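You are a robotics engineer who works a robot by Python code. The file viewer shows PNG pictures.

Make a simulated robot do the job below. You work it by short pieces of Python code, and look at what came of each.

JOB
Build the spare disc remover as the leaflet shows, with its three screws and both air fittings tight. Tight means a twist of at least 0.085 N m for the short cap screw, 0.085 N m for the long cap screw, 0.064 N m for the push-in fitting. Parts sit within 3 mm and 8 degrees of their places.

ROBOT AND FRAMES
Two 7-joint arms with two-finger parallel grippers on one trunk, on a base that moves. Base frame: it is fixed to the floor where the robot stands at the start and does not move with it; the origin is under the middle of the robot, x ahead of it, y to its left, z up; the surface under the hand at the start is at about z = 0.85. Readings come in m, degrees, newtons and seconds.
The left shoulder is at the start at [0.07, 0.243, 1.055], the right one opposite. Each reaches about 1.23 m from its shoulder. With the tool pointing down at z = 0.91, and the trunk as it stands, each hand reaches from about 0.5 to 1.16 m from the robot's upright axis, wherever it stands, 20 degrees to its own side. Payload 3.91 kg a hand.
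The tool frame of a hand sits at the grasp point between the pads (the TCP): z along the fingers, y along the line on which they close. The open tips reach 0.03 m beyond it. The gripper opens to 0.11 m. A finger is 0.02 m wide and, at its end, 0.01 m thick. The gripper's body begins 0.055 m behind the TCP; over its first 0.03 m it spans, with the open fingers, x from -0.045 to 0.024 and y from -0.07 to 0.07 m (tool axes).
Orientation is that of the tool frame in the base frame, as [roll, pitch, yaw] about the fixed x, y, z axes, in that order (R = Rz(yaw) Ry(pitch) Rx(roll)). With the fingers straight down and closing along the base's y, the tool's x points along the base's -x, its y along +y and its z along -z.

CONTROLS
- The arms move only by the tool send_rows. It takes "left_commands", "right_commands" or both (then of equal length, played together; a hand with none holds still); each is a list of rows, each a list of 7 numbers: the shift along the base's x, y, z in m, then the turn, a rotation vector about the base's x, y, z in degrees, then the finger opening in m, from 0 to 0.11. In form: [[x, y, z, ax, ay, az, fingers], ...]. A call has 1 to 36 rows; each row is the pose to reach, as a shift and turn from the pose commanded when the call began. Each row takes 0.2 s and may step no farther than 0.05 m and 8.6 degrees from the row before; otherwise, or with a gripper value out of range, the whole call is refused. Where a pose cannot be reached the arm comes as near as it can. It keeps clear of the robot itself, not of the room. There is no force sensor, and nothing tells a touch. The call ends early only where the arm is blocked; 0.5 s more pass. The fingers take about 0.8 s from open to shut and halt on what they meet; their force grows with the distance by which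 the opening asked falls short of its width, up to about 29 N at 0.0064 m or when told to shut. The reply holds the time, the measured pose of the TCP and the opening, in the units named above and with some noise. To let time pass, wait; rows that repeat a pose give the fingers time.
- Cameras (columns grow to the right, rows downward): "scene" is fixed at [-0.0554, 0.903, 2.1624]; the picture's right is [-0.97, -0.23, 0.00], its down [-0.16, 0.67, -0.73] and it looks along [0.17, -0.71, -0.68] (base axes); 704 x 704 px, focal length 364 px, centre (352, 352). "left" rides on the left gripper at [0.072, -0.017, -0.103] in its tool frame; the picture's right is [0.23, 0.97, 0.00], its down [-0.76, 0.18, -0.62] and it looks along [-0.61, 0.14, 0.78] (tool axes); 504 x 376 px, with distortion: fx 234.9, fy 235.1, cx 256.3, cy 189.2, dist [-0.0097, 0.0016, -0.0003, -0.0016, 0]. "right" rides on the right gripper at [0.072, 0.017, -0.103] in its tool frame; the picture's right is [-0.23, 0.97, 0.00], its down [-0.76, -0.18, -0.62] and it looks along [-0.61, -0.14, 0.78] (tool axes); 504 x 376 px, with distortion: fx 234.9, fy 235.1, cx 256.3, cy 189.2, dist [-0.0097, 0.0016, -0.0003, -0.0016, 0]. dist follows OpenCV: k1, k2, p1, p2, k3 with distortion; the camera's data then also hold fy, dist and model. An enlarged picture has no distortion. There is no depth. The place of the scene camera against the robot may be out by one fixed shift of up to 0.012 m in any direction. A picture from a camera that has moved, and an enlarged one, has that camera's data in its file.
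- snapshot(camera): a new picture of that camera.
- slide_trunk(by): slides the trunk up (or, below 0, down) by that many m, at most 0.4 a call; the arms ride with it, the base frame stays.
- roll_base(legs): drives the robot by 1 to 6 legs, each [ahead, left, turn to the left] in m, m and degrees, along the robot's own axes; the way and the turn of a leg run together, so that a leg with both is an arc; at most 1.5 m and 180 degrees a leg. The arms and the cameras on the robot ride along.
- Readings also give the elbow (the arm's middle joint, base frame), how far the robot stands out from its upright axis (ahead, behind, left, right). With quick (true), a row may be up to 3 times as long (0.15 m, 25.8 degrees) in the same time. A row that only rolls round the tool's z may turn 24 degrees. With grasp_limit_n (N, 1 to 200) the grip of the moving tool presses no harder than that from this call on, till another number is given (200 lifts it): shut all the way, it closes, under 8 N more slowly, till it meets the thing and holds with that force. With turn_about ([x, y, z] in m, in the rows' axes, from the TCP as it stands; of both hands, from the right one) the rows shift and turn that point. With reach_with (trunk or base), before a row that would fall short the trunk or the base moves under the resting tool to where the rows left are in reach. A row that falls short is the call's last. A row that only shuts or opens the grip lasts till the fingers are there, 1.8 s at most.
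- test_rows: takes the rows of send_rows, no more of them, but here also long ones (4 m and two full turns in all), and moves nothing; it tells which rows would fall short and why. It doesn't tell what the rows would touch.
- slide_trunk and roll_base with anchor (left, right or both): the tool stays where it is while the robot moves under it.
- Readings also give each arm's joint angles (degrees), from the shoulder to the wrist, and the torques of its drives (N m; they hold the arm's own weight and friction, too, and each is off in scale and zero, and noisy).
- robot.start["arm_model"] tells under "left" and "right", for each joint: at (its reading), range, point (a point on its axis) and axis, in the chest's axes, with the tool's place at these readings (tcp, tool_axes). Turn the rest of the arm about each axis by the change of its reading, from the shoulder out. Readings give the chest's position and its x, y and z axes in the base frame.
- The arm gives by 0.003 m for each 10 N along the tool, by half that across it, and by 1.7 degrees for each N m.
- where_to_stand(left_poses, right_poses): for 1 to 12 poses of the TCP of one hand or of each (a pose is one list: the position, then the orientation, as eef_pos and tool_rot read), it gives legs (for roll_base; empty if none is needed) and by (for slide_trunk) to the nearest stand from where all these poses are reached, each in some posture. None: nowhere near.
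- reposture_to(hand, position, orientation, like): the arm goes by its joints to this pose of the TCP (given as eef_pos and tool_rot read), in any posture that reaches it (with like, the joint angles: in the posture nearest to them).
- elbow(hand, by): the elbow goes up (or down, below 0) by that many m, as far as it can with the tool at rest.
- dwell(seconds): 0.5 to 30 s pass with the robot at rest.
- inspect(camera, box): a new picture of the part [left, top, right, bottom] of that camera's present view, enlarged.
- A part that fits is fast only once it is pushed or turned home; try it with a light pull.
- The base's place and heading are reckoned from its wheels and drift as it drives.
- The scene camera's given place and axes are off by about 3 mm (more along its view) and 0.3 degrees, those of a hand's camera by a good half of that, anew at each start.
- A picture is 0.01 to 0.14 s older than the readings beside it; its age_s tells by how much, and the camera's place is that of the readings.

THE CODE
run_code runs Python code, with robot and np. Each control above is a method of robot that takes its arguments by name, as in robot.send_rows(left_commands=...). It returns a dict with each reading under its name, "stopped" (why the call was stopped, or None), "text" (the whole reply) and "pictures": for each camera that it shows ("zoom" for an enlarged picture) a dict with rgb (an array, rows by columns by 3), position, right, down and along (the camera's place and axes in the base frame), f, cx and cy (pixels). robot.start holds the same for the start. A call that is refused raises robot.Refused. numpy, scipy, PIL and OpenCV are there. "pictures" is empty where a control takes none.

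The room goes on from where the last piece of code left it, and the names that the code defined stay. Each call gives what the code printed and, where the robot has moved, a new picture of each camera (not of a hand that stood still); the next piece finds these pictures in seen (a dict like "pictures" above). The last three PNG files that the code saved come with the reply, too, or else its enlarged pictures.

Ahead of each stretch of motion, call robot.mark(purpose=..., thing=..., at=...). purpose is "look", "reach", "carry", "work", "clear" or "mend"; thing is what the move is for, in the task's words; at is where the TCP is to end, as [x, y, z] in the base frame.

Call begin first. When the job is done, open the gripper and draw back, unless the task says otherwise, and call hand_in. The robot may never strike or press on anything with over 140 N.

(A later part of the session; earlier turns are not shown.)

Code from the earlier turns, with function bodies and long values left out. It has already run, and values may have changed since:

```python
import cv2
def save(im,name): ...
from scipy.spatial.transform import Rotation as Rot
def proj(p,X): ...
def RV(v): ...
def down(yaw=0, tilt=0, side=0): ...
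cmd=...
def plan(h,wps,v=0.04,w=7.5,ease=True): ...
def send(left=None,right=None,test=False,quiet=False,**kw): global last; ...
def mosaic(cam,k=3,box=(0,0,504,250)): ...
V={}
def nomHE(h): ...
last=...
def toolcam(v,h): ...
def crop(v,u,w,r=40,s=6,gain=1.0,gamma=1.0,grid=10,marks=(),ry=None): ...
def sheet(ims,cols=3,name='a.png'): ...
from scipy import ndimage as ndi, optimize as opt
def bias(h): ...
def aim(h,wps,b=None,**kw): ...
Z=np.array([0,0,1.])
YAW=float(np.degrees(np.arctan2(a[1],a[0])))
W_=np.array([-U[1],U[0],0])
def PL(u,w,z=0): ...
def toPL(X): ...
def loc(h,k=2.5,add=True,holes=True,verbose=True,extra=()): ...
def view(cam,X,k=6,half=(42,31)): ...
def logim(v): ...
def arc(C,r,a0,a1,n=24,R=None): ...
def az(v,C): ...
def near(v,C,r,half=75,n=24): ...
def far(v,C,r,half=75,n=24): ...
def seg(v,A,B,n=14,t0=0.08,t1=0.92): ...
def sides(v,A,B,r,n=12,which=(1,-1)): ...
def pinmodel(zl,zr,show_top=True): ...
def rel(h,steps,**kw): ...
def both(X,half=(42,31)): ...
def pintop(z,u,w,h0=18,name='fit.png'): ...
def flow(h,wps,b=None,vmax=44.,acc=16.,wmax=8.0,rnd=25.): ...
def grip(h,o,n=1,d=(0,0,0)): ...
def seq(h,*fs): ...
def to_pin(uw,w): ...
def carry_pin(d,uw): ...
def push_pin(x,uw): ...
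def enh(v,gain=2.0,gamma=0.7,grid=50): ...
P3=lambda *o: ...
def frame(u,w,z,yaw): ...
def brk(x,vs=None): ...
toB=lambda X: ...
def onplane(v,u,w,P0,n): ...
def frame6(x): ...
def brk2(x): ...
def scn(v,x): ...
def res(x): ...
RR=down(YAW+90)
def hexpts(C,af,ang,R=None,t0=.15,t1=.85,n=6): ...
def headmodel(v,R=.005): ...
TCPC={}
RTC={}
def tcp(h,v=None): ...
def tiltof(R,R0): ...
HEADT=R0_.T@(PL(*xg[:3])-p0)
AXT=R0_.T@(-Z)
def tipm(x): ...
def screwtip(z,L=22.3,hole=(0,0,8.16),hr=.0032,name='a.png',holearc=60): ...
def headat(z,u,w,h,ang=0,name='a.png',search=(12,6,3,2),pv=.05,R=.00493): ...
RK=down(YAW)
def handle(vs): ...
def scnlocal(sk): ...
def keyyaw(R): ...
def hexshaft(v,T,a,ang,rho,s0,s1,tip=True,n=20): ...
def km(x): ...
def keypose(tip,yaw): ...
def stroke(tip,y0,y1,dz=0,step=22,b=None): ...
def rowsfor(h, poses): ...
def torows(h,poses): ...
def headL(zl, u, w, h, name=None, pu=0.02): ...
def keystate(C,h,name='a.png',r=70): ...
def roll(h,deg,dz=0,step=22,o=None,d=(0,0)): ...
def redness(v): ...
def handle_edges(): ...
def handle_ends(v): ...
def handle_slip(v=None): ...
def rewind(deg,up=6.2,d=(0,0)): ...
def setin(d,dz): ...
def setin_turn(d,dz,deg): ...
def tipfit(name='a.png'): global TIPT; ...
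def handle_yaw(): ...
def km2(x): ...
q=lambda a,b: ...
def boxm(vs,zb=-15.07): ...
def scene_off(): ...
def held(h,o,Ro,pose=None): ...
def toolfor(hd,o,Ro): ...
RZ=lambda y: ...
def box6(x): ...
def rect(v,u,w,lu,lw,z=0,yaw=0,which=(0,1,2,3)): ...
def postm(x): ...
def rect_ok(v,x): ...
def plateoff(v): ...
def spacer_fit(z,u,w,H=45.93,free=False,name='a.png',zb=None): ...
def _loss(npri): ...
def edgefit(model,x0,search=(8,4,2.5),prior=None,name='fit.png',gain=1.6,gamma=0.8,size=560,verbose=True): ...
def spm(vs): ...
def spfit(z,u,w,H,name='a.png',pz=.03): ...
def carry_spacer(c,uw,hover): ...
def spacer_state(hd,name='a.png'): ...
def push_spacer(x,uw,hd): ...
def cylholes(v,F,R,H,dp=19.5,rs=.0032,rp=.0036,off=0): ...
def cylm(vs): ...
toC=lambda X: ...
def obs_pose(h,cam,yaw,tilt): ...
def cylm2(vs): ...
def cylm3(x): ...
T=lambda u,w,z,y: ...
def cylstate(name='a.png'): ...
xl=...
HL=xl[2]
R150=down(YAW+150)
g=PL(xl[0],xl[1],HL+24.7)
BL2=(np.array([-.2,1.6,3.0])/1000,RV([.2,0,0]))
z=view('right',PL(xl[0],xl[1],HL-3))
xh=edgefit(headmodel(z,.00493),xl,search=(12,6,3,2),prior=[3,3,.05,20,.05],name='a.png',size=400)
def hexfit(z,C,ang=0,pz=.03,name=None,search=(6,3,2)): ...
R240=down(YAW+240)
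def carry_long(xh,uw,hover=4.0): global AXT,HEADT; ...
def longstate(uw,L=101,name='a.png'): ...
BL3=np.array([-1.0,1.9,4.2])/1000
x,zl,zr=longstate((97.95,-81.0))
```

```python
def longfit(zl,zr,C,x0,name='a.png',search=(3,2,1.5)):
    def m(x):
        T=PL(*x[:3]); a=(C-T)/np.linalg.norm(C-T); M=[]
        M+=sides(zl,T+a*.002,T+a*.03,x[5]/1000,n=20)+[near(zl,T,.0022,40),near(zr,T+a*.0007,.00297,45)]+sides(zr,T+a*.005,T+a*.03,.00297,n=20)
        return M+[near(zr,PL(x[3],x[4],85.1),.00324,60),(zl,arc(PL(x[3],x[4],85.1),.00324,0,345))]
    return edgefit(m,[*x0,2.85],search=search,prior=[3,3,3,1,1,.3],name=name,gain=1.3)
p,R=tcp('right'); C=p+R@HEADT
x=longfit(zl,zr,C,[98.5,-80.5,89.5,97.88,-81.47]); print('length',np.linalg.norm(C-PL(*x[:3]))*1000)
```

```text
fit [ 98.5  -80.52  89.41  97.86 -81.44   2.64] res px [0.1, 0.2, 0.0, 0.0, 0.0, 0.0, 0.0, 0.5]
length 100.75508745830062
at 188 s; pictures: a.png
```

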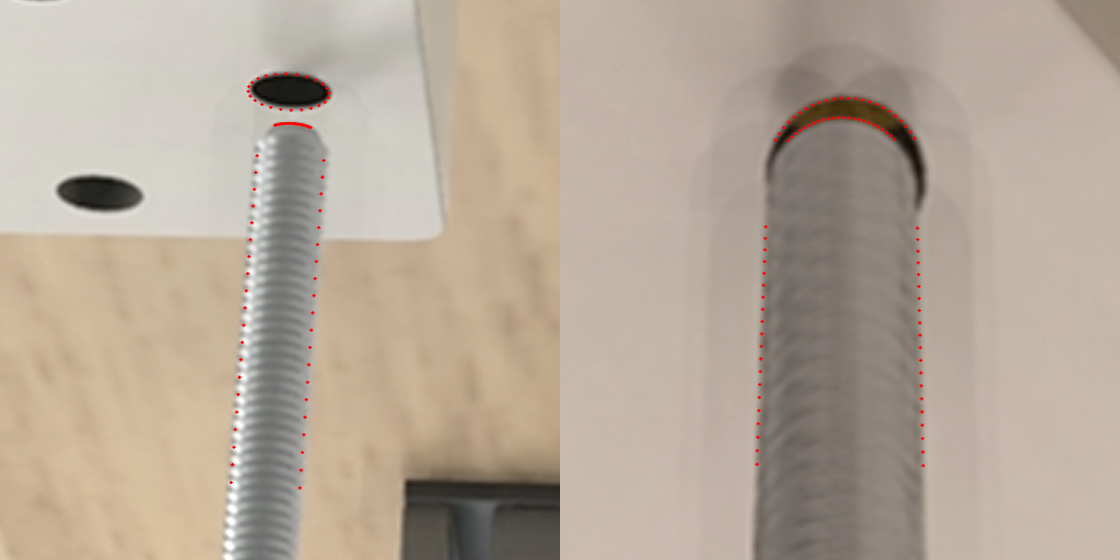

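```python
def headnow(h='right'):
    loc(h); p,R=tcp(h); C=toPL(p+R@HEADT); print('head',C); return C
du,dw=x[3]-x[0],x[4]-x[1]
send(right=rel('right',[(du,dw,-2.5,1),(du,dw,-3.8,1),(du,dw,-6,1),(du,dw,-12,1)]),quiet=True)
C=headnow(); HOLE2=x[3:5].copy()
zl=view('left',PL(*HOLE2,92)); save(crop(zl,252,186,100,2.5,1.3,.8,0),'a.png')
```

```text
loc right: n=400 holes=[] rms=0.27 sd=[0.08 0.12 0.08] corr=[ 0.62 -0.95  0.37  0.67  1.05 -1.27]
   tcp [ 793.02 -183.51 1068.16] PL [ 98.27 -81.48 203.09] bias [-0.31  1.67  3.94] rot [ 0.03  0.37 -0.22] eef-tcp [-1.52 -0.09 -1.06] open 0.0092
head [ 98.   -82.03 177.84]
at 189 s; pictures: scene, right, a.png
```

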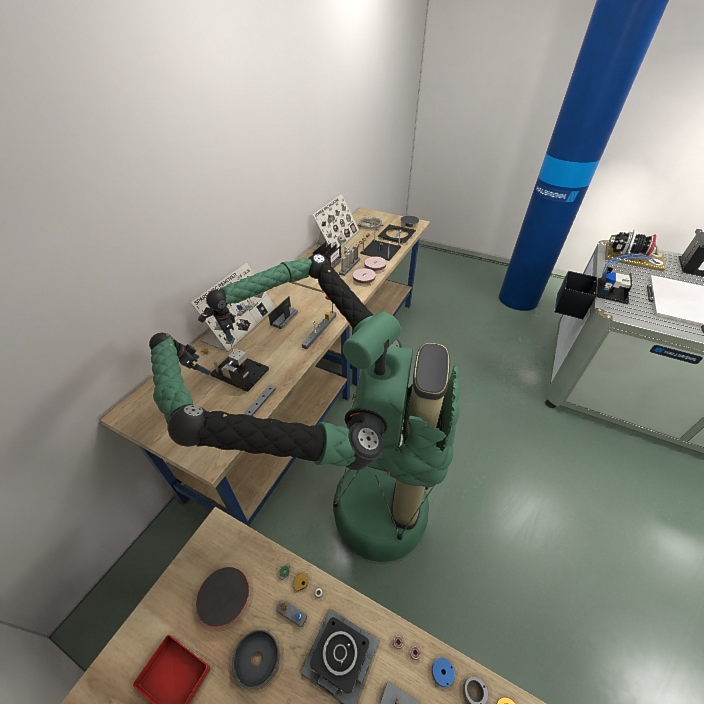

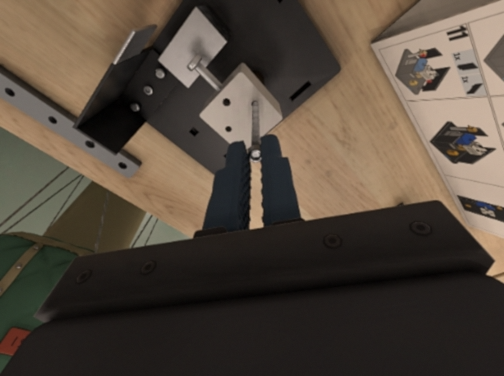

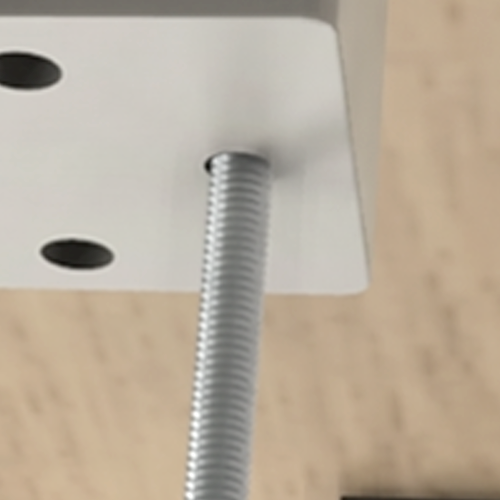

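```python
du,dw=97.92-C[0],-81.3-C[1]; D=C[2]-105
send(right=rel('right',[(du*.6,dw*.6,-10,1),(du,dw,-26,2),(du,dw,-D+6,3),(du,dw,-D,1)]),quiet=True)
C=headnow(); z=view('right',PL(*C)); xh=hexfit(z,C,90,name='a.png')
```

```text
loc right: n=400 holes=[] rms=0.38 sd=[0.06 0.13 0.07] corr=[ 2.46 -0.63  1.22  1.81  1.43  0.73]
   tcp [ 793.   -182.05  995.3 ] PL [ 97.91 -80.07 130.24] bias [-0.43  2.4   3.93] rot [-0.    0.35 -0.21] eef-tcp [-1.4   0.35 -1.7 ] open 0.0092
head [ 97.65 -80.62 104.99]
fit [ 97.71 -80.7  104.99  89.44] res px [0.3, 0.5, 0.3, 0.4, 0.6, 0.3]
at 191 s; pictures: scene, right, a.png
```

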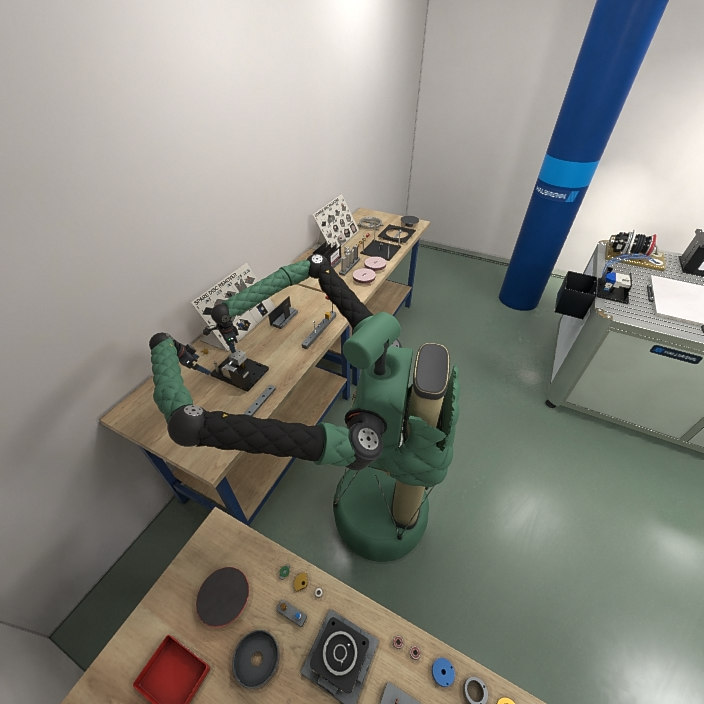

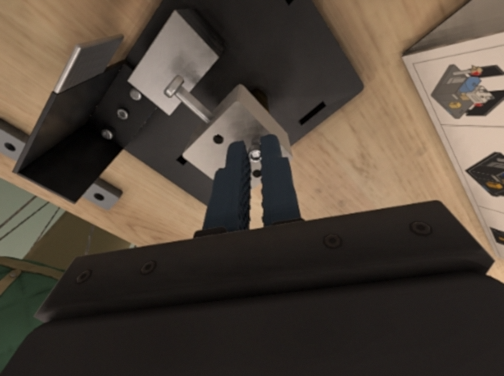

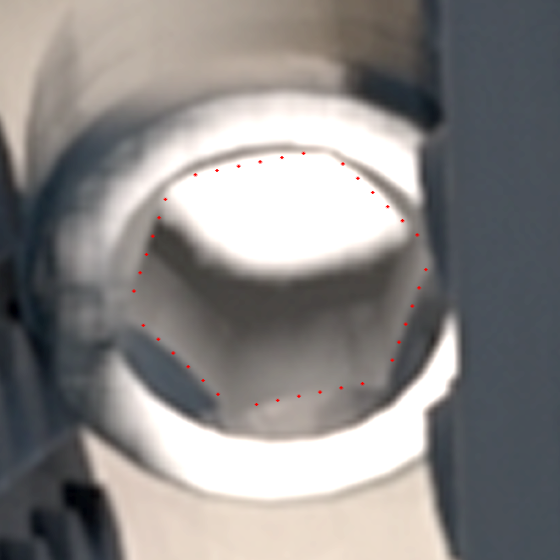

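```python
send(right=rel('right',[(.2,-.4,-6,1),(.2,-.4,-10,1),(.2,-.4,-11.5,1)]),quiet=True)
C=headnow(); loc('left',verbose=False); zl=view('left',PL(*HOLE2,92)); save(crop(zl,252,186,100,2.5,1.3,.8,0),'a.png')
```

```text
loc right: n=400 holes=[] rms=0.26 sd=[0.08 0.12 0.08] corr=[ 2.24 -0.13  0.11 -0.06  1.66  0.31]
   tcp [ 793.26 -182.82  985.  ] PL [ 98.33 -80.75 119.93] bias [-0.27  2.07  5.12] rot [ 0.01  0.36 -0.22] eef-tcp [-1.26 -0.48 -1.5 ] open 0.0092
head [ 98.08 -81.31  94.68]
at 192 s; pictures: scene, right, a.png
```

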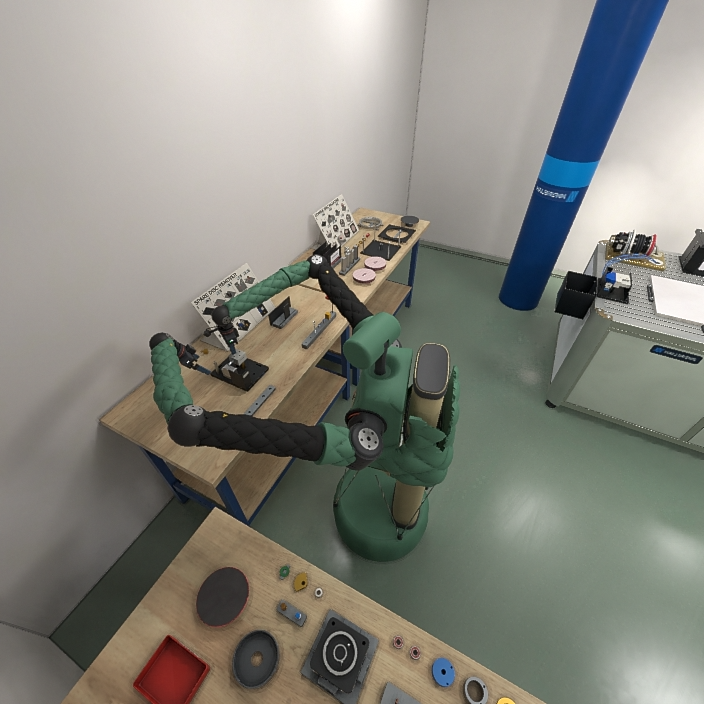

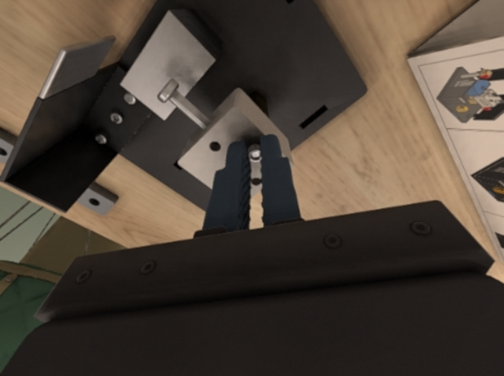

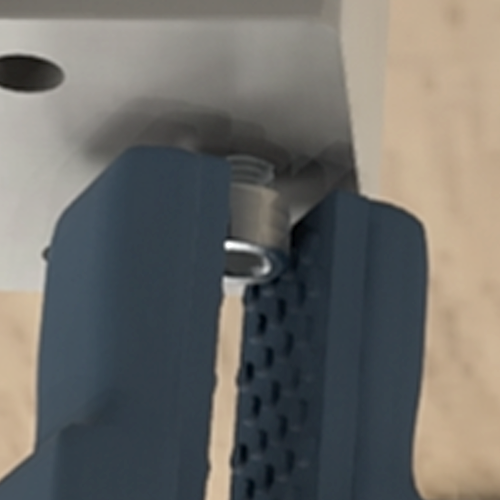

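```python
robot.mark(purpose='work',thing='long cap screw',at=tcp('right')[0].tolist())
send(right=roll('right',320,-0.6),quiet=True)
def screwlook(uw,h,ang,name='a.png'):
    v=loc('right'); plateoff(v); p,R=tcp('right'); z=view('right',PL(*uw,h))
    def m(x): return [(z,P) for P in hexpts(PL(*x[:3])-Z*.0003,.00513,x[3])]+[far(z,PL(*x[:3])-Z*.0005,.00493,40)]
    best=None
    x=edgefit(m,[*uw,h,ang],search=(8,4,2),prior=[.15,.15,3,20],name=name,size=360)
    print('hex',round(x[3]%60,1),'tool yaw',round(keyyaw(R),1),'head in tool',(R.T@(PL(*x[:3])-p)*1000).round(2),'tq7',last['right_joint torques'][-1]); return x
xh=screwlook((97.95,-81.25),94,89.4-320)
```

```text
loc right: n=400 holes=[] rms=0.31 sd=[0.08 0.1  0.04] corr=[0.81 1.31 0.41 1.7  3.32 3.02]
   tcp [ 792.91 -182.51  983.96] PL [ 97.92 -80.53 118.89] bias [-0.62  2.39  4.68] rot [-0.02  0.41 -0.07] eef-tcp [-1.11 -0.49 -1.26] open 0.0092
plate landmarks off by {'sq': [0.1, 0.06], 'slotF': [-0.16, 0.03], 'slotE': [-0.0, 0.02]}
fit [  98.09  -81.21   93.57 -229.98] res px [0.3, 0.3, 0.2, 0.5, 0.3, 0.4, 0.2]
hex 10.0 tool yaw -80.2 head in tool [-0.63  0.09 25.32] tq7 0.11
at 196 s; pictures: scene, right, a.png
```

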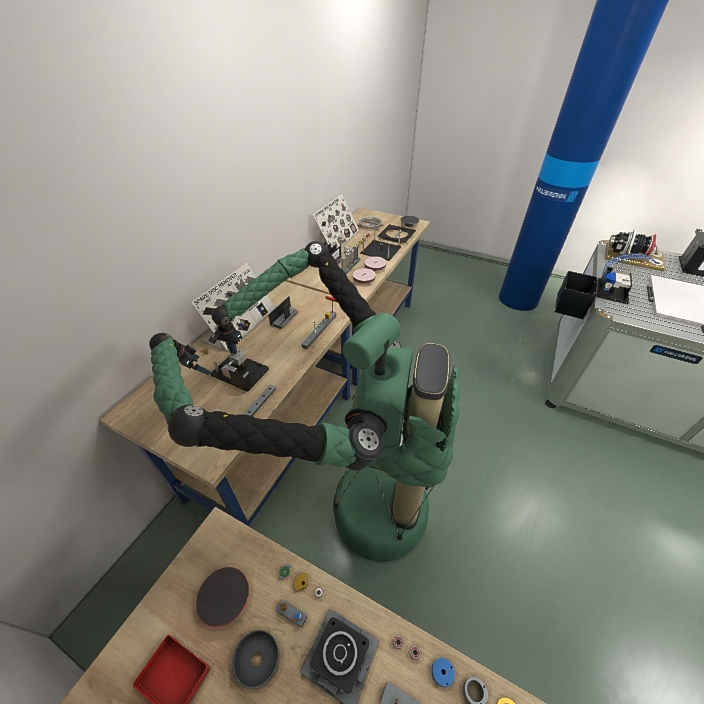

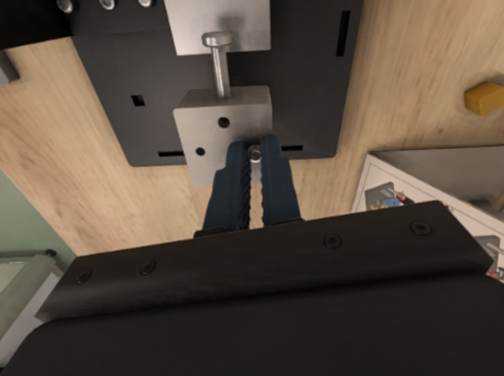

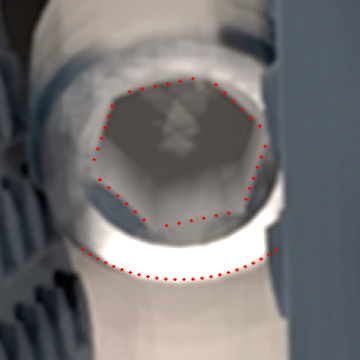

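```python
def restroke(back,fwd,up=0.0,op=.016,dz=None):
    send(right=seq('right',lambda:grip('right',op,1,(0,0,up)),lambda:roll('right',-back),lambda:grip('right',0,1)),quiet=True)
    o=last['right_opening']
    send(right=roll('right',fwd,-fwd/360 if dz is None else dz),quiet=True); print('grip',o,last['right_opening'])
restroke(320,320,.5)
xh=screwlook((97.98,-81.25),92.8,xh[3]-320)
restroke(320,320)
xh=screwlook((97.98,-81.25),91.9,xh[3]-320)
```

```text
grip 0.0085 0.0085
loc right: n=400 holes=[] rms=0.32 sd=[0.08 0.1  0.04] corr=[-0.33 -1.    0.76  1.07  1.62  5.63]
   tcp [ 792.82 -182.62  982.48] PL [ 97.86 -80.66 117.41] bias [-0.71  2.28  3.59] rot [-0.29  0.2   0.24] eef-tcp [-0.32  0.02 -0.68] open 0.0085
plate landmarks off by {'sq': [0.13, 0.04], 'slotF': [-0.19, 0.02], 'slotE': [-0.0, -0.01]}
fit [  98.1   -81.2    92.74 -548.93] res px [0.3, 0.2, 0.3, 0.2, 0.3, 0.3, 0.3]
hex 51.1 tool yaw -79.9 head in tool [-0.4   0.1  24.67] tq7 0.02
grip 0.0085 0.0084
loc right: n=400 holes=[] rms=0.31 sd=[0.08 0.09 0.04] corr=[ 1.35 -0.79  0.62 -0.41  2.2  -0.2 ]
   tcp [ 792.88 -182.57  981.63] PL [ 97.9  -80.6  116.56] bias [-0.65  2.33  3.63] rot [-0.12  0.25 -0.11] eef-tcp [-0.68 -1.13 -1.43] open 0.0084
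plate landmarks off by {'sq': [0.13, 0.04], 'slotF': [-0.14, 0.05], 'slotE': [0.01, 0.0]}
fit [  98.14  -81.22   91.9  -868.44] res px [0.3, 0.3, 0.5, 0.5, 0.5, 0.7, 0.3]
hex 31.6 tool yaw -80.2 head in tool [-0.55  0.11 24.67] tq7 0.01
at 213 s; pictures: scene, a.png
```

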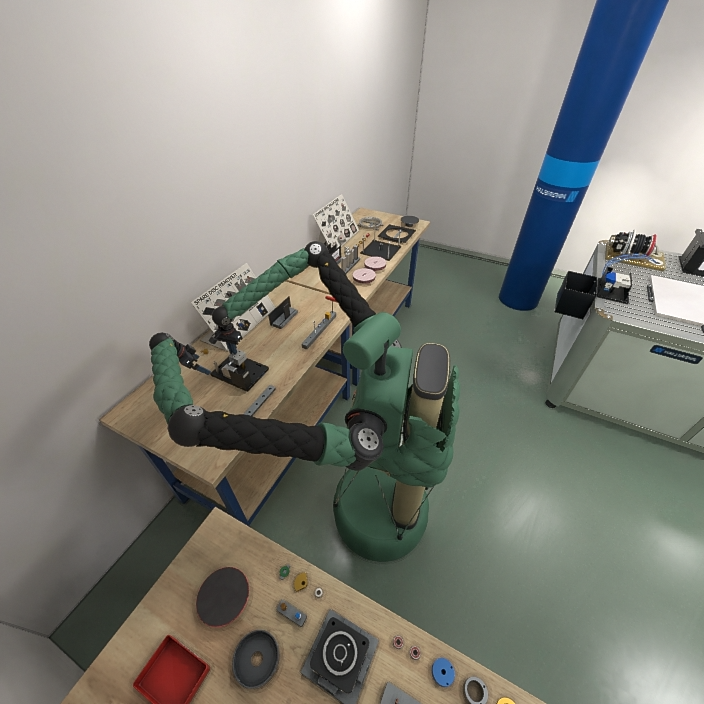

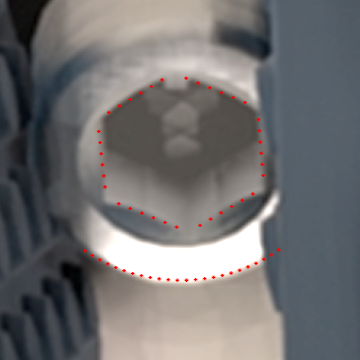

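```python
restroke(320,320,.1,dz=-.8)
xh=screwlook((98.05,-81.22),91.0,xh[3]-320)
loc('left',verbose=False); zl=view('left',PL(*HOLE2,90)); save(crop(zl,252,186,60,4,1.3,.8,0),'b.png')
```

```text
grip 0.0089 0.0089
loc right: n=400 holes=[] rms=0.33 sd=[0.08 0.09 0.04] corr=[ 1.11  0.7  -0.11  0.13  1.52  2.07]
   tcp [ 792.87 -182.61  981.16] PL [ 97.9  -80.64 116.09] bias [-0.66  2.28  3.85] rot [-0.16  0.25  0.08] eef-tcp [-0.67 -1.19 -1.36] open 0.0089
plate landmarks off by {'sq': [0.1, 0.06], 'slotF': [-0.17, 0.04], 'slotE': [-0.0, 0.02]}
fit [   98.11   -81.16    91.06 -1188.29] res px [0.2, 0.4, 0.3, 0.7, 0.2, 0.3, 0.3]
hex 11.7 tool yaw -80.1 head in tool [-0.42  0.09 25.03] tq7 0.0
at 221 s; pictures: scene, a.png, b.png
```

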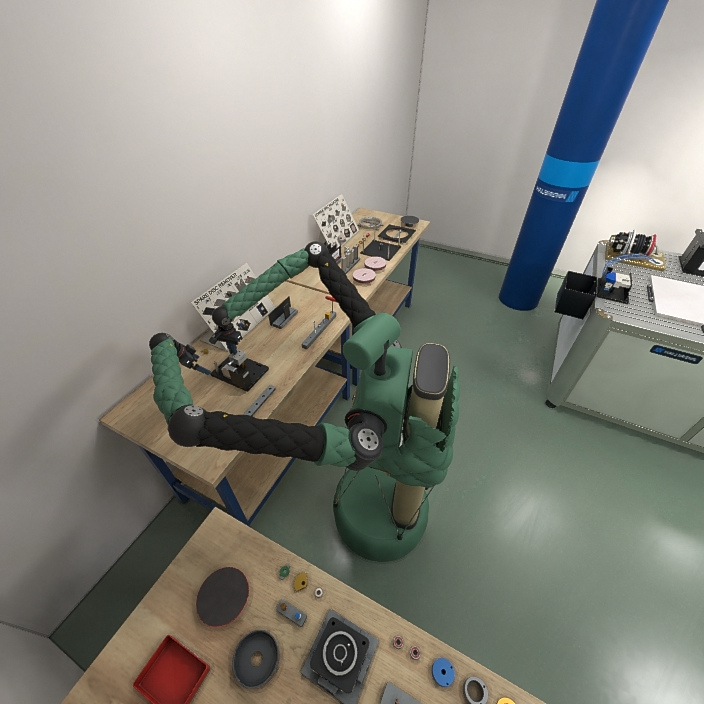

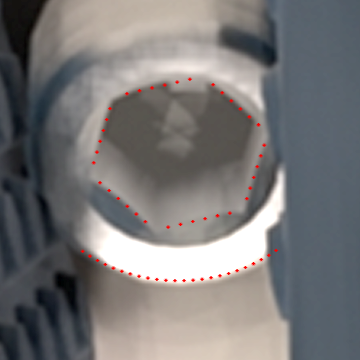

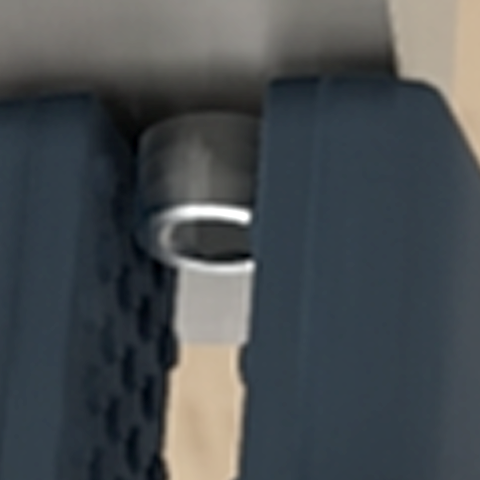

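```python
def hexintool(Ct,name=None):
    v=mosaic('right',6,(214,122,298,184)); c=toolcam(v,'right'); c['rgb']=v['rgb']; L=logim(c)
    t,Rc=nomHE('right'); C=t+Rc@(TCPC['right']+RTC['right'].T@Ct)
    def pts(x):
        r=.00513/np.sqrt(3); a=np.radians(x[2]+60*np.arange(7)); P=C+np.array([x[0],x[1],.3])/1000+r*np.stack([np.cos(a),np.sin(a),0*a],1)
        return [(c,P[i]+np.linspace(.15,.85,6)[:,None]*(P[i+1]-P[i])) for i in range(6)]
    g=L.mean(2); gy_,gx_=np.gradient(cv2.GaussianBlur(g,(0,0),.7)); best=(-1,None)
    for a in range(0,60,2):
        for dx in np.arange(-1.6,1.61,.1):
            s=0
            for _,P in pts([dx,0,a]):
                q=proj(c,P); t_=q[-1]-q[0]; n=np.array([-t_[1],t_[0]])/np.linalg.norm(t_)
                s+=np.sqrt(abs((ndi.map_coordinates(gx_,[q[:,1],q[:,0]],order=1)*n[0]+ndi.map_coordinates(gy_,[q[:,1],q[:,0]],order=1)*n[1]).mean()))
            if s>best[0]: best=(s,[dx,0,a])
    x=edgefit(pts,best[1],search=(3,2),prior=[.5,.3,5],name=name,verbose=False,size=240); return x,c
def tighten(first,Ct,step=40,maxdeg=320,need=25):
    x,c=hexintool(Ct); a0=x[2]; slip=0; tot=0; ims=[]
    for d in [first]+[step]*10:
        if tot+d>maxdeg: break
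        send(right=roll('right',d,-d/360*.3),quiet=True); tot+=d
        x,c=hexintool(Ct); s=(a0-x[2]+6)%60-6; a0=x[2]; slip+=s
        print('hand',tot,'slip',round(s,1),'screw',round(tot-slip,1),'xy',x[:2].round(2),'tq7',last['right_joint torques'][-1],'j7',last['right_joint angles'][-1],'open',last['right_opening'])
        ims.append(crop(c,252,186,70,1.8,1.4,.8,0))
        if s>need: break
    sheet(ims,4); return tot,slip
send(right=seq('right',lambda:grip('right',.016,1,(0,0,.1)),lambda:roll('right',-320),lambda:grip('right',0,1)),quiet=True)
tot,slip=tighten(120,np.array([-.4,.1,25.0])/1000)
```

```text
hand 120 slip -3.4 screw 123.4 xy [0.08 0.03] tq7 0.21 j7 -55.1 open 0.0085
hand 160 slip 3.1 screw 160.3 xy [0.22 0.02] tq7 0.1 j7 -16.9 open 0.0086
hand 200 slip 19.1 screw 181.2 xy [0.09 0.07] tq7 0.07 j7 23.3 open 0.009
hand 240 slip 38.5 screw 182.6 xy [0.41 0.09] tq7 0.16 j7 63.2 open 0.0087
at 230 s; pictures: scene, right, a.png
```

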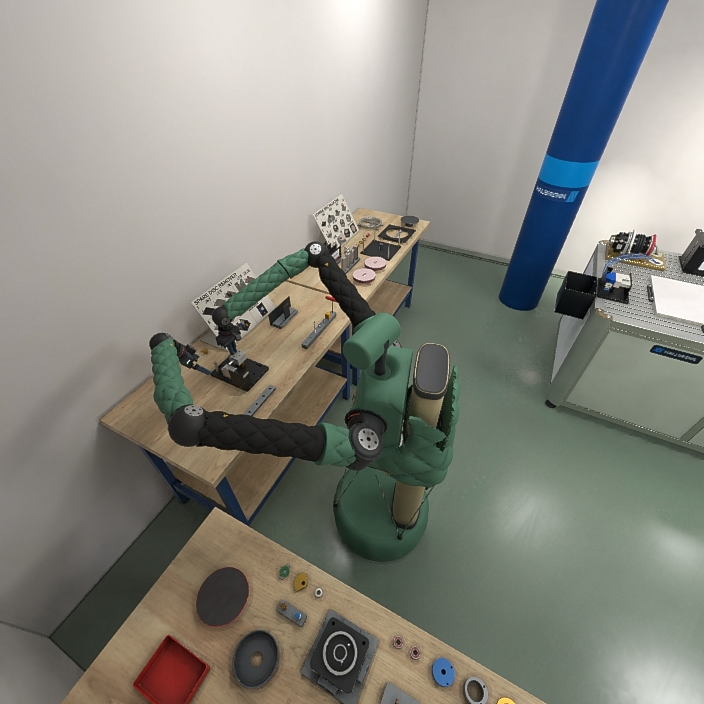

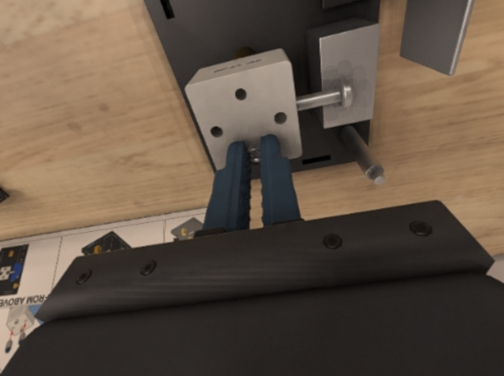

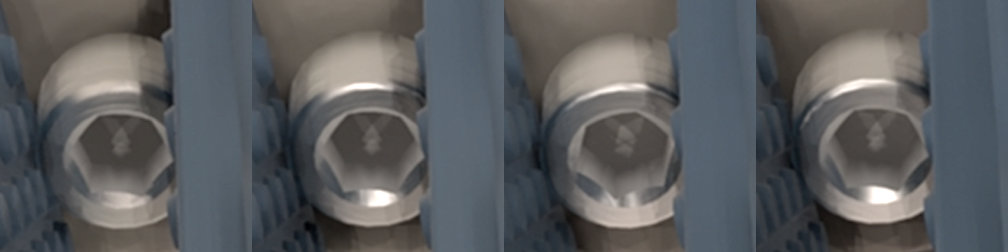

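```python
loc('right'); z0=toPL(tcp('right')[0])[2]; t0=np.array(last['right_joint torques']); x0,_=hexintool(np.array([-.4,.1,25.0])/1000)
send(right=rel('right',[(0,0,-8,3)]),quiet=True)
loc('right'); z1=toPL(tcp('right')[0])[2]; t1=np.array(last['right_joint torques']); x1,c=hexintool(np.array([-.4,.1,25.0])/1000,'a.png')
print('tcp sank',z0-z1,'hex shift',(x1-x0).round(2),t0,t1)
def jac(h):
    m=robot.start['arm_model'][h]; q=np.array(last[h+'_joint angles'])-m['at']; R=np.eye(3); t=np.zeros(3); A=[];Pn=[]
    for a,p,d in zip(m['axis'],m['point'],q):
        a=R@np.array(a); p=R@np.array(p)+t; A.append(a); Pn.append(p); Q=RV(a/np.linalg.norm(a)*d); R=Q@R; t=Q@(t-p)+p
    E=R@np.array(m['tcp'])+t; return np.array([np.r_[np.cross(a,E-p),a] for a,p in zip(A,Pn)])
J=jac('right'); print('force from joint torques',np.linalg.lstsq(J[:4,:3],(t1-t0)[:4],rcond=None)[0])
```

```text
loc right: n=400 holes=[] rms=0.30 sd=[0.1  0.09 0.08] corr=[-0.5  -0.78  0.38 -2.09 -0.86  7.34]
   tcp [ 792.64 -182.88  981.15] PL [ 97.75 -80.95 116.08] bias [-0.89  2.02  3.95] rot [-0.23  0.09  0.5 ] eef-tcp [-1.34 -0.02 -0.15] open 0.0087
loc right: n=400 holes=[] rms=0.30 sd=[0.08 0.09 0.08] corr=[ 0.37  1.38  1.15 -3.68 -1.12  0.29]
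   tcp [ 792.5  -182.86  980.72] PL [ 97.6  -80.97 115.65] bias [-1.03  2.04 11.52] rot [-0.26 -0.14  0.09] eef-tcp [-1.3  -0.04 -0.12] open 0.0087
tcp sank 0.4299999999999926 hex shift [-0.25 -0.09 -0.17] [37.34 11.76 17.04 -9.73  0.4   0.37  0.16] [26.31 12.77  9.08 -3.68  0.64  0.54  0.04]
force from joint torques [ -4.8598  -0.9408 -15.6972]
at 231 s; pictures: scene, a.png
```

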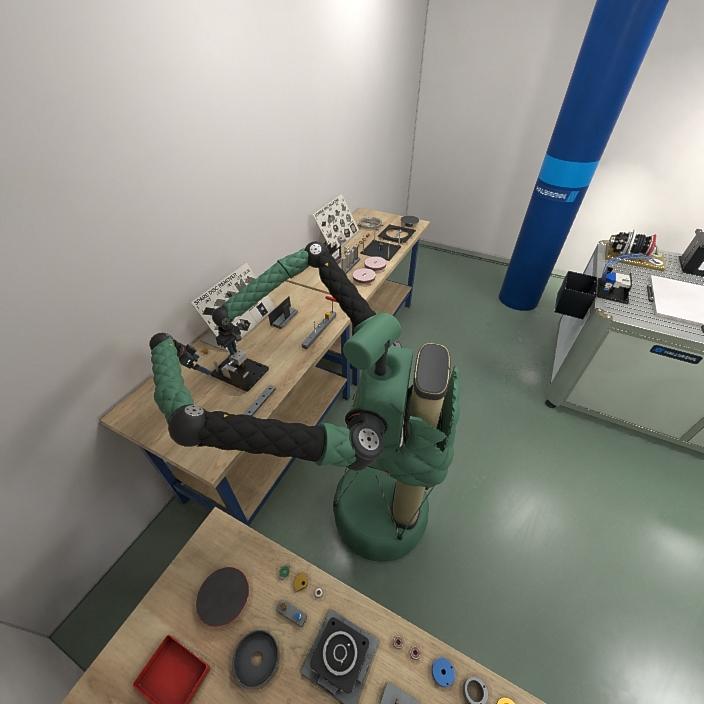

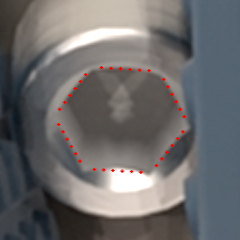

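```python
robot.mark(purpose='clear',thing='long cap screw',at=PL(98,-81,150).tolist())
send(right=seq('right',lambda:rel('right',[(0,0,7.6,1)]),lambda:grip('right',.022,1)),quiet=True)
xA=screwlook((98.05,-81.22),90.8,-1188.3-182.6,'b.png')
g=PL(-120.7,-457.9,113.7)
robot.mark(purpose='reach',thing='long cap screw',at=g.tolist())
BL2=(np.array([-.4,1.2,4.0])/1000,RV([.13,.2,.1]))
send(right=flow('right',[(PL(98,-81,150),RK,.022,30),(g+Z*.05,R150,.022),(g,R150,.022,18)],BL2),quiet=True)
vr=loc('right'); z=view('right',PL(-120.7,-457.9,86))
xh=edgefit(headmodel(z,.00493),[-120.7,-457.9,89,0,5.13],search=(12,6,3,2),prior=[3,3,.05,20,.05],name='a.png',size=400)
```

```text
loc right: n=400 holes=[] rms=0.33 sd=[0.09 0.09 0.08] corr=[ 0.04  0.1  -0.18 -0.86  1.42  0.09]
   tcp [ 792.72 -182.54  980.6 ] PL [ 97.75 -80.61 115.53] bias [-0.81  2.35  3.8 ] rot [-0.11  0.03  0.03] eef-tcp [-1.42  0.14 -0.1 ] open 0.0217
plate landmarks off by {}
fit [   97.98   -81.05    90.82 -1368.22] res px [0.6, 1.1, 0.5, 0.1, 1.2, 0.2, 0.5]
hex 11.8 tool yaw -0.1 head in tool [-0.1  -0.37 24.71] tq7 0.07
loc right: n=400 holes=[] rms=0.34 sd=[0.12 0.09 0.07] corr=[ 0.48 -2.02  2.02  1.7   0.35  0.65]
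   tcp [ 493.28 -499.87  977.78] PL [-119.41 -459.03  112.71] bias [ 0.59 -0.2   3.01] rot [0.48 0.13 0.06] eef-tcp [-2.98  1.47 -0.08] open 0.0218
fit [-120.69 -458.39   89.      0.78    5.15] res px [0.5, 0.5, 0.2, 0.2, 0.2, 0.2, 0.2, 1.9, 1.7]
at 237 s; pictures: scene, right, b.png, a.png
```

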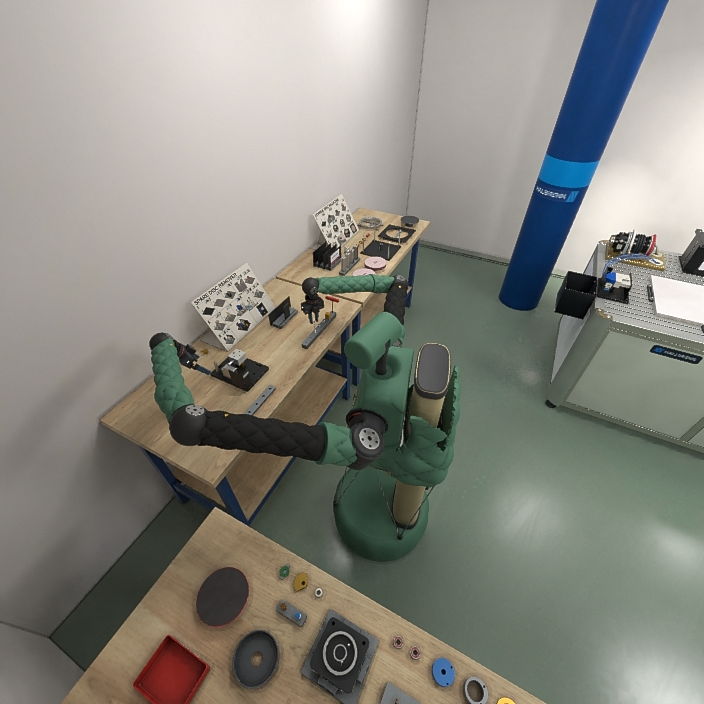

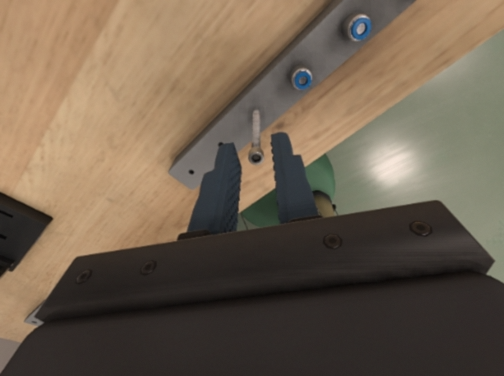

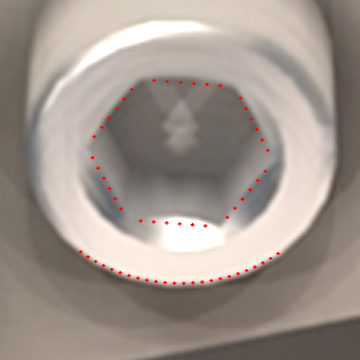

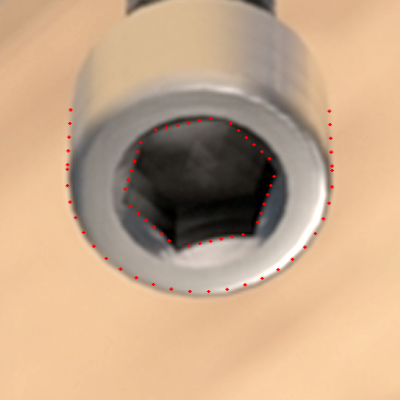

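```python
V['fitR1']=view('right',PL(-120.5,-527,22),6,(62,50))
BL3=np.array([-.4,2.2,4.1])/1000
carry_long(xh,(61.9,-81.1))
def longstate(uw):
    loc('left'); loc('right'); p,R=tcp('right'); C=p+R@HEADT; ax=R@AXT; T0=C+ax*.1008; print('head',toPL(C),'tip pred',toPL(T0))
    zl=view('left',T0+Z*.01,6,(42,42)); zr=view('right',T0+Z*.02,6,(42,42))
    return longfit(zl,zr,C,[*toPL(T0),*uw]),zl,zr,C
x,zl,zr,C=longstate((61.9,-81.2))
```

```text
grip 0.0088
loc right: n=400 holes=[] rms=0.32 sd=[0.12 0.09 0.07] corr=[ 0.84 -1.9   1.92  1.53 -0.7   3.18]
   tcp [ 491.54 -497.93  979.42] PL [-121.56 -457.55  114.35] bias [-0.06  0.82  3.66] rot [ 0.43  0.02 -0.01] eef-tcp [-1.84  0.03 -0.32] open 0.0088
fit [-121.04 -457.9    89.      4.36] res px [0.3, 0.2, 0.3, 0.3, 2.1, 1.5]
head in tool [ 0.5754  0.0616 25.3515]
every row is in reach
loc left: n=400 holes=[] rms=0.42 sd=[0.06 0.07 0.05] corr=[ 1.74 -1.04  0.25 -1.01 -1.31  0.98]
   tcp [ 844.24   -5.1  1046.89] PL [106.45 103.95 181.82] bias [0.87 1.32 1.22] rot [-0.05  0.14  0.16] eef-tcp [-1.14 -1.6  -1.29] open 0.1092
loc right: n=400 holes=[] rms=0.26 sd=[0.12 0.13 0.09] corr=[ 0.28 -0.05  0.16  1.94  1.2  -0.87]
   tcp [ 758.02 -175.84 1080.01] PL [ 62.43 -82.19 214.94] bias [0.31 1.39 3.58] rot [0.1  0.35 0.1 ] eef-tcp [-1.82  0.34 -1.11] open 0.0088
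head [ 62.72 -81.91 189.58] tip pred [ 62.46 -82.85  88.79]
fit [ 62.44 -83.5   88.9   62.07 -81.6    2.48] res px [0.2, 0.3, 0.0, 0.0, 0.0, 0.2, 0.0, 0.5]
at 242 s; pictures: scene, right, a.png
```

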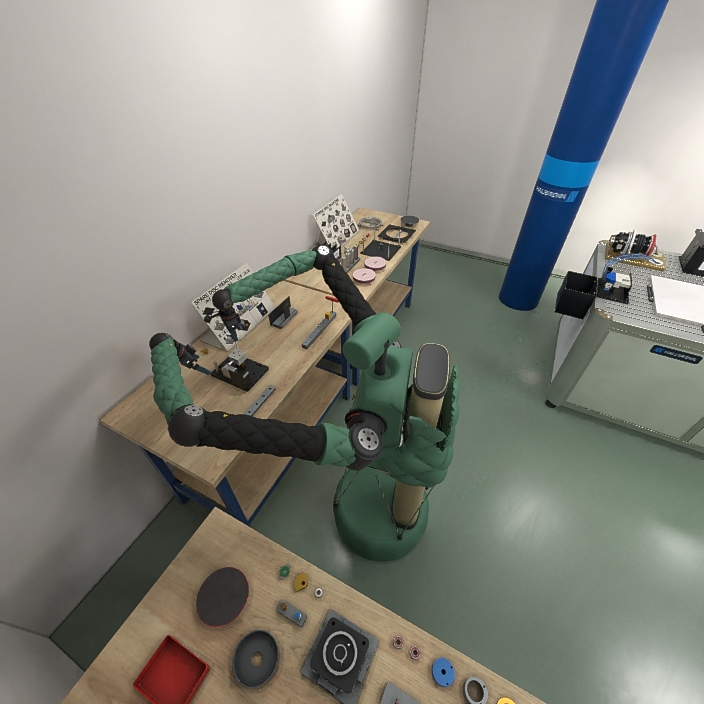

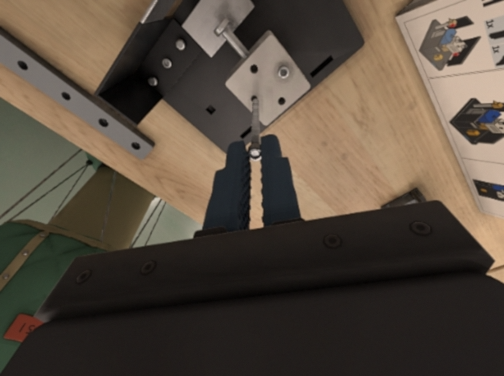

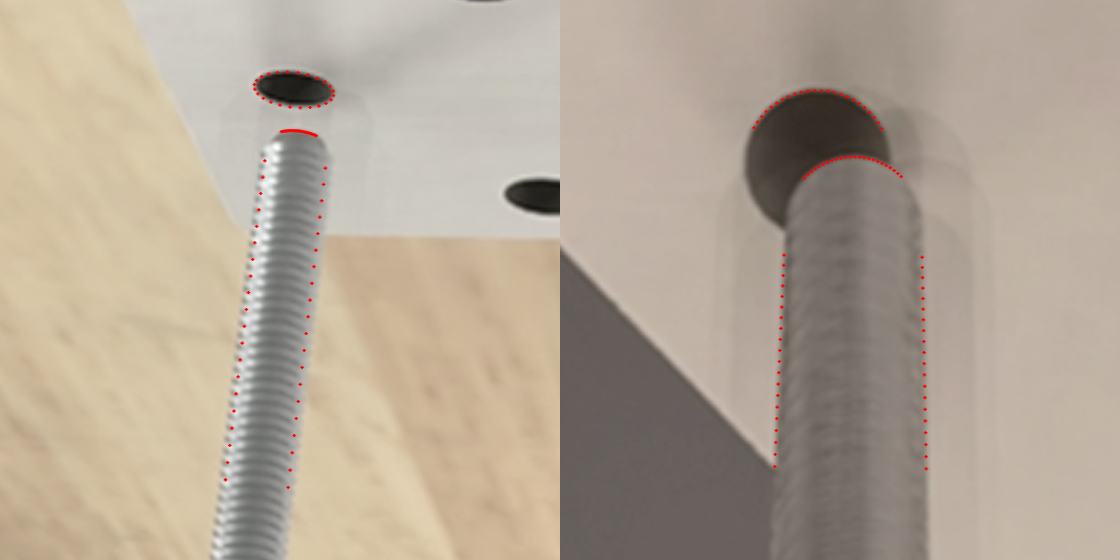

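```python
def align_long(x,C,dz):
    T=PL(*x[:3]); a=(T-C)/np.linalg.norm(T-C); rv=np.cross(a,-Z); Q=Rot.from_rotvec(rv).as_matrix()
    p,R=tcp('right'); Tn=C+Q@(T-C); d=PL(x[3],x[4],0)-Tn; d[2]=dz/1000
    dp=C+Q@(p-C)-p+d; print('tilt',np.degrees(rv).round(2),'shift',(dp*1000).round(2))
    return plan('right',[(cmd['right'][0]+dp,Q@cmd['right'][1],0,2)])
send(right=align_long(x,C,-(x[2]-87.0)),quiet=True)
AXT=None
def longstate2(uw,h):
    loc('left',verbose=False); loc('right'); p,R=tcp('right'); C=p+R@HEADT; T0=PL(*uw,toPL(C)[2]-100.7); print('head',toPL(C))
    zl=view('left',T0+Z*.01,6,(42,42)); zr=view('right',T0+Z*.02,6,(42,42))
    def m(x):
        T=PL(x[0],x[1],toPL(T0)[2]); a=(C-T)/np.linalg.norm(C-T)
        return sides(zl,T+a*.003,T+a*.03,x[2]/1000,n=20)+sides(zr,T+a*.012,T+a*.04,.00297,n=20)
    y=edgefit(m,[*uw,2.7],search=(6,3,2),prior=[2,2,.3],name='a.png',gain=1.3); return y,C
y,C=longstate2((62.07,-81.6),87)
```

```text
tilt [ 0.85 -0.37  0.  ] shift [-0.72  0.08 -1.91]
loc right: n=400 holes=[] rms=0.25 sd=[0.11 0.09 0.08] corr=[ 2.   -1.47  0.99  3.06 -0.13  1.05]
   tcp [ 757.42 -175.37 1079.3 ] PL [ 61.75 -81.87 214.23] bias [0.43 1.79 4.79] rot [-0.1   0.37  0.08] eef-tcp [-1.12  0.47 -0.6 ] open 0.0088
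head [ 62.11 -81.27 188.88]
fit [ 63.   -80.74   1.86] res px [0.1, 0.0, 0.0, 0.3]
at 243 s; pictures: scene, a.png
```

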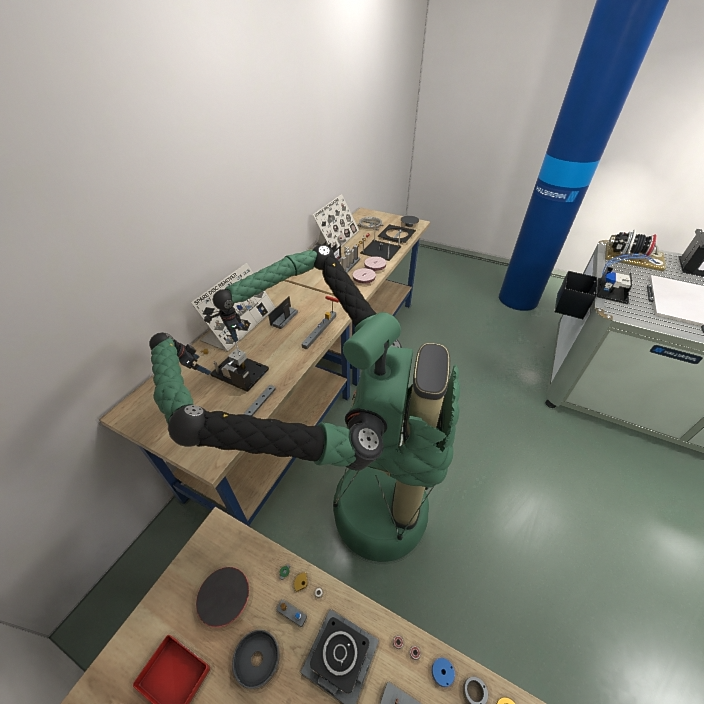

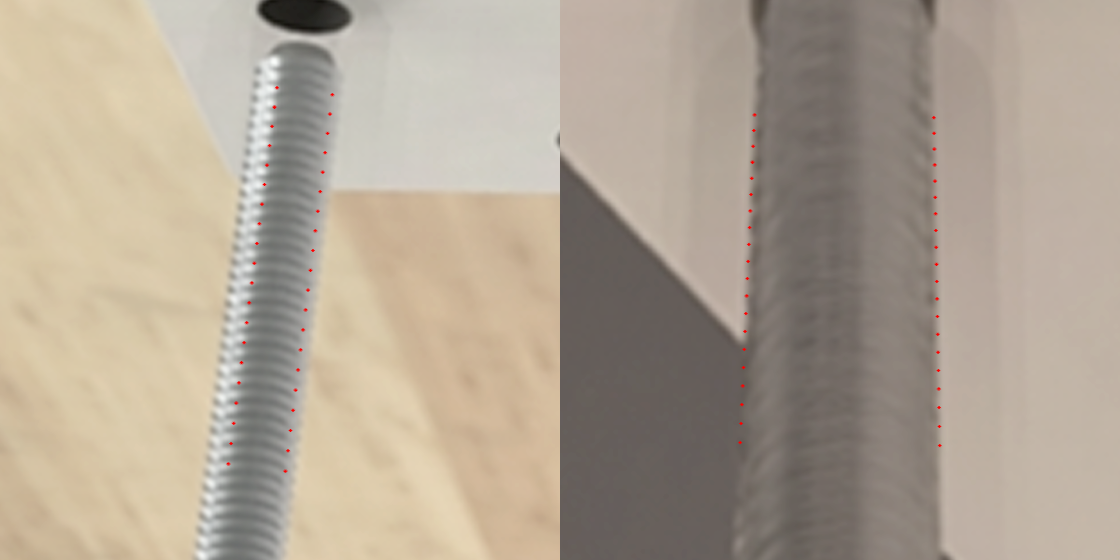

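```python
T0=PL(62.1,-81.4,88.2); zl=view('left',T0+Z*.01,6,(42,42)); zr=view('right',T0+Z*.02,6,(42,42))
def m(x):
    T=PL(*x[:3]); a=(C-T)/np.linalg.norm(C-T)
    return sides(zl,T+a*.002,T+a*.03,.00297,n=20)+[near(zl,T,.0022,40),near(zr,T+a*.0007,.00297,45)]+sides(zr,T+a*.008,T+a*.03,.00297,n=20)+[near(zr,PL(x[3],x[4],85.1),.00324,60),(zl,arc(PL(x[3],x[4],85.1),.00324,0,345))]
x=edgefit(m,[62.1,-81.4,88.2,62.07,-81.6],search=(2,1.5,1.5),prior=[1,1,.2,.3,.3],name='a.png',gain=1.3)
```

```text
fit [ 62.15 -81.59  88.27  62.08 -81.57] res px [0.8, 0.5, 0.1, 0.1, 0.0, 0.2, 0.0, 0.5]
at 243 s; pictures: a.png
```

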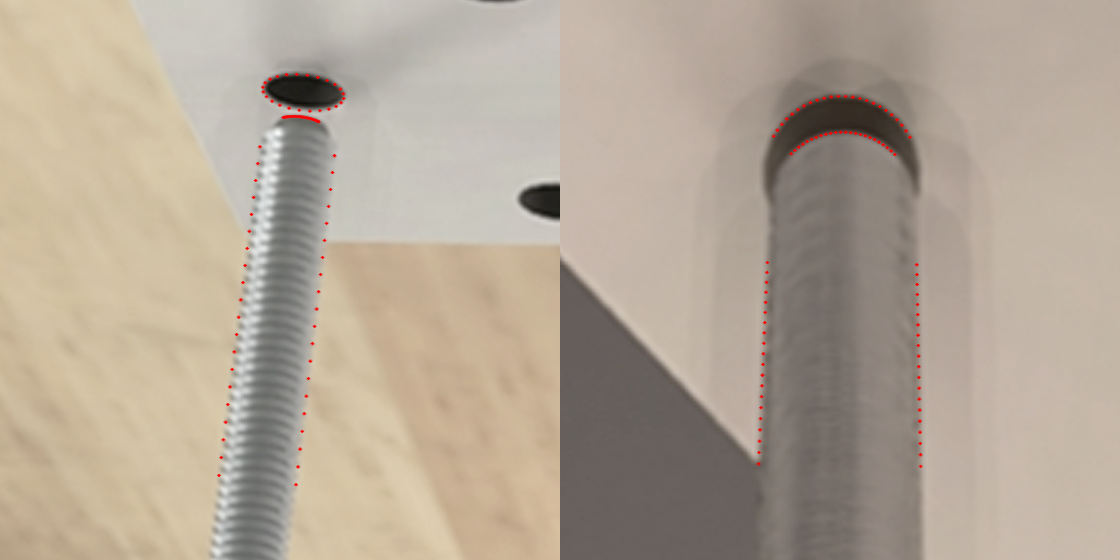

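```python
send(right=rel('right',[(0,0,-2.5,1),(0,0,-5,1),(0,0,-11,1)]),quiet=True)
C=headnow()
assert C[2]<179.5
du,dw=62.05-C[0],-81.45-C[1]; D=C[2]-105
send(right=rel('right',[(du*.6,dw*.6,-10,1),(du,dw,-26,2),(du,dw,-D+6,3),(du,dw,-D,1)]),quiet=True)
C=headnow()
b=bias('right'); b=(b[0],RV([0,.3,0])); t=PL(62.05,-81.35,93.7)-R240@HEADT
send(right=aim('right',[(t+Z*.004,R240,0,2),(t,R240,0,2)],b),quiet=True)
C=headnow(); z=view('right',PL(*C)); xh=hexfit(z,C,94,name='a.png')
```

```text
loc right: n=400 holes=[] rms=0.24 sd=[0.11 0.09 0.08] corr=[ 0.54 -0.69  1.51  2.04  0.76 -0.18]
   tcp [ 757.29 -175.06 1067.38] PL [ 61.55 -81.6  202.31] bias [0.3  2.1  3.87] rot [-0.13  0.42  0.09] eef-tcp [-1.79 -0.34 -2.08] open 0.0088
head [ 61.89 -81.02 176.96]
loc right: n=400 holes=[] rms=0.24 sd=[0.09 0.08 0.08] corr=[ 0.83 -0.28  1.8   1.99  1.66 -1.11]
   tcp [ 756.41 -175.32  996.43] PL [ 60.75 -82.06 131.36] bias [-0.63  2.29  4.88] rot [-0.17  0.35  0.1 ] eef-tcp [-1.31  0.62 -2.33] open 0.0088
head [ 61.14 -81.49 106.01]
loc right: n=400 holes=[] rms=0.23 sd=[0.08 0.09 0.08] corr=[ 1.07 -0.64  0.12  2.58  0.52  0.32]
   tcp [ 757.53 -175.28  984.93] PL [ 61.83 -81.76 119.87] bias [-0.5   2.32  5.69] rot [0.27 0.28 0.05] eef-tcp [-1.03 -0.32 -0.53] open 0.0088
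head [ 62.15 -81.17  94.52]
fit [ 62.13 -81.32  94.52  90.19] res px [0.3, 0.5, 0.6, 0.4, 0.5, 0.3]
at 247 s; pictures: scene, right, a.png
```

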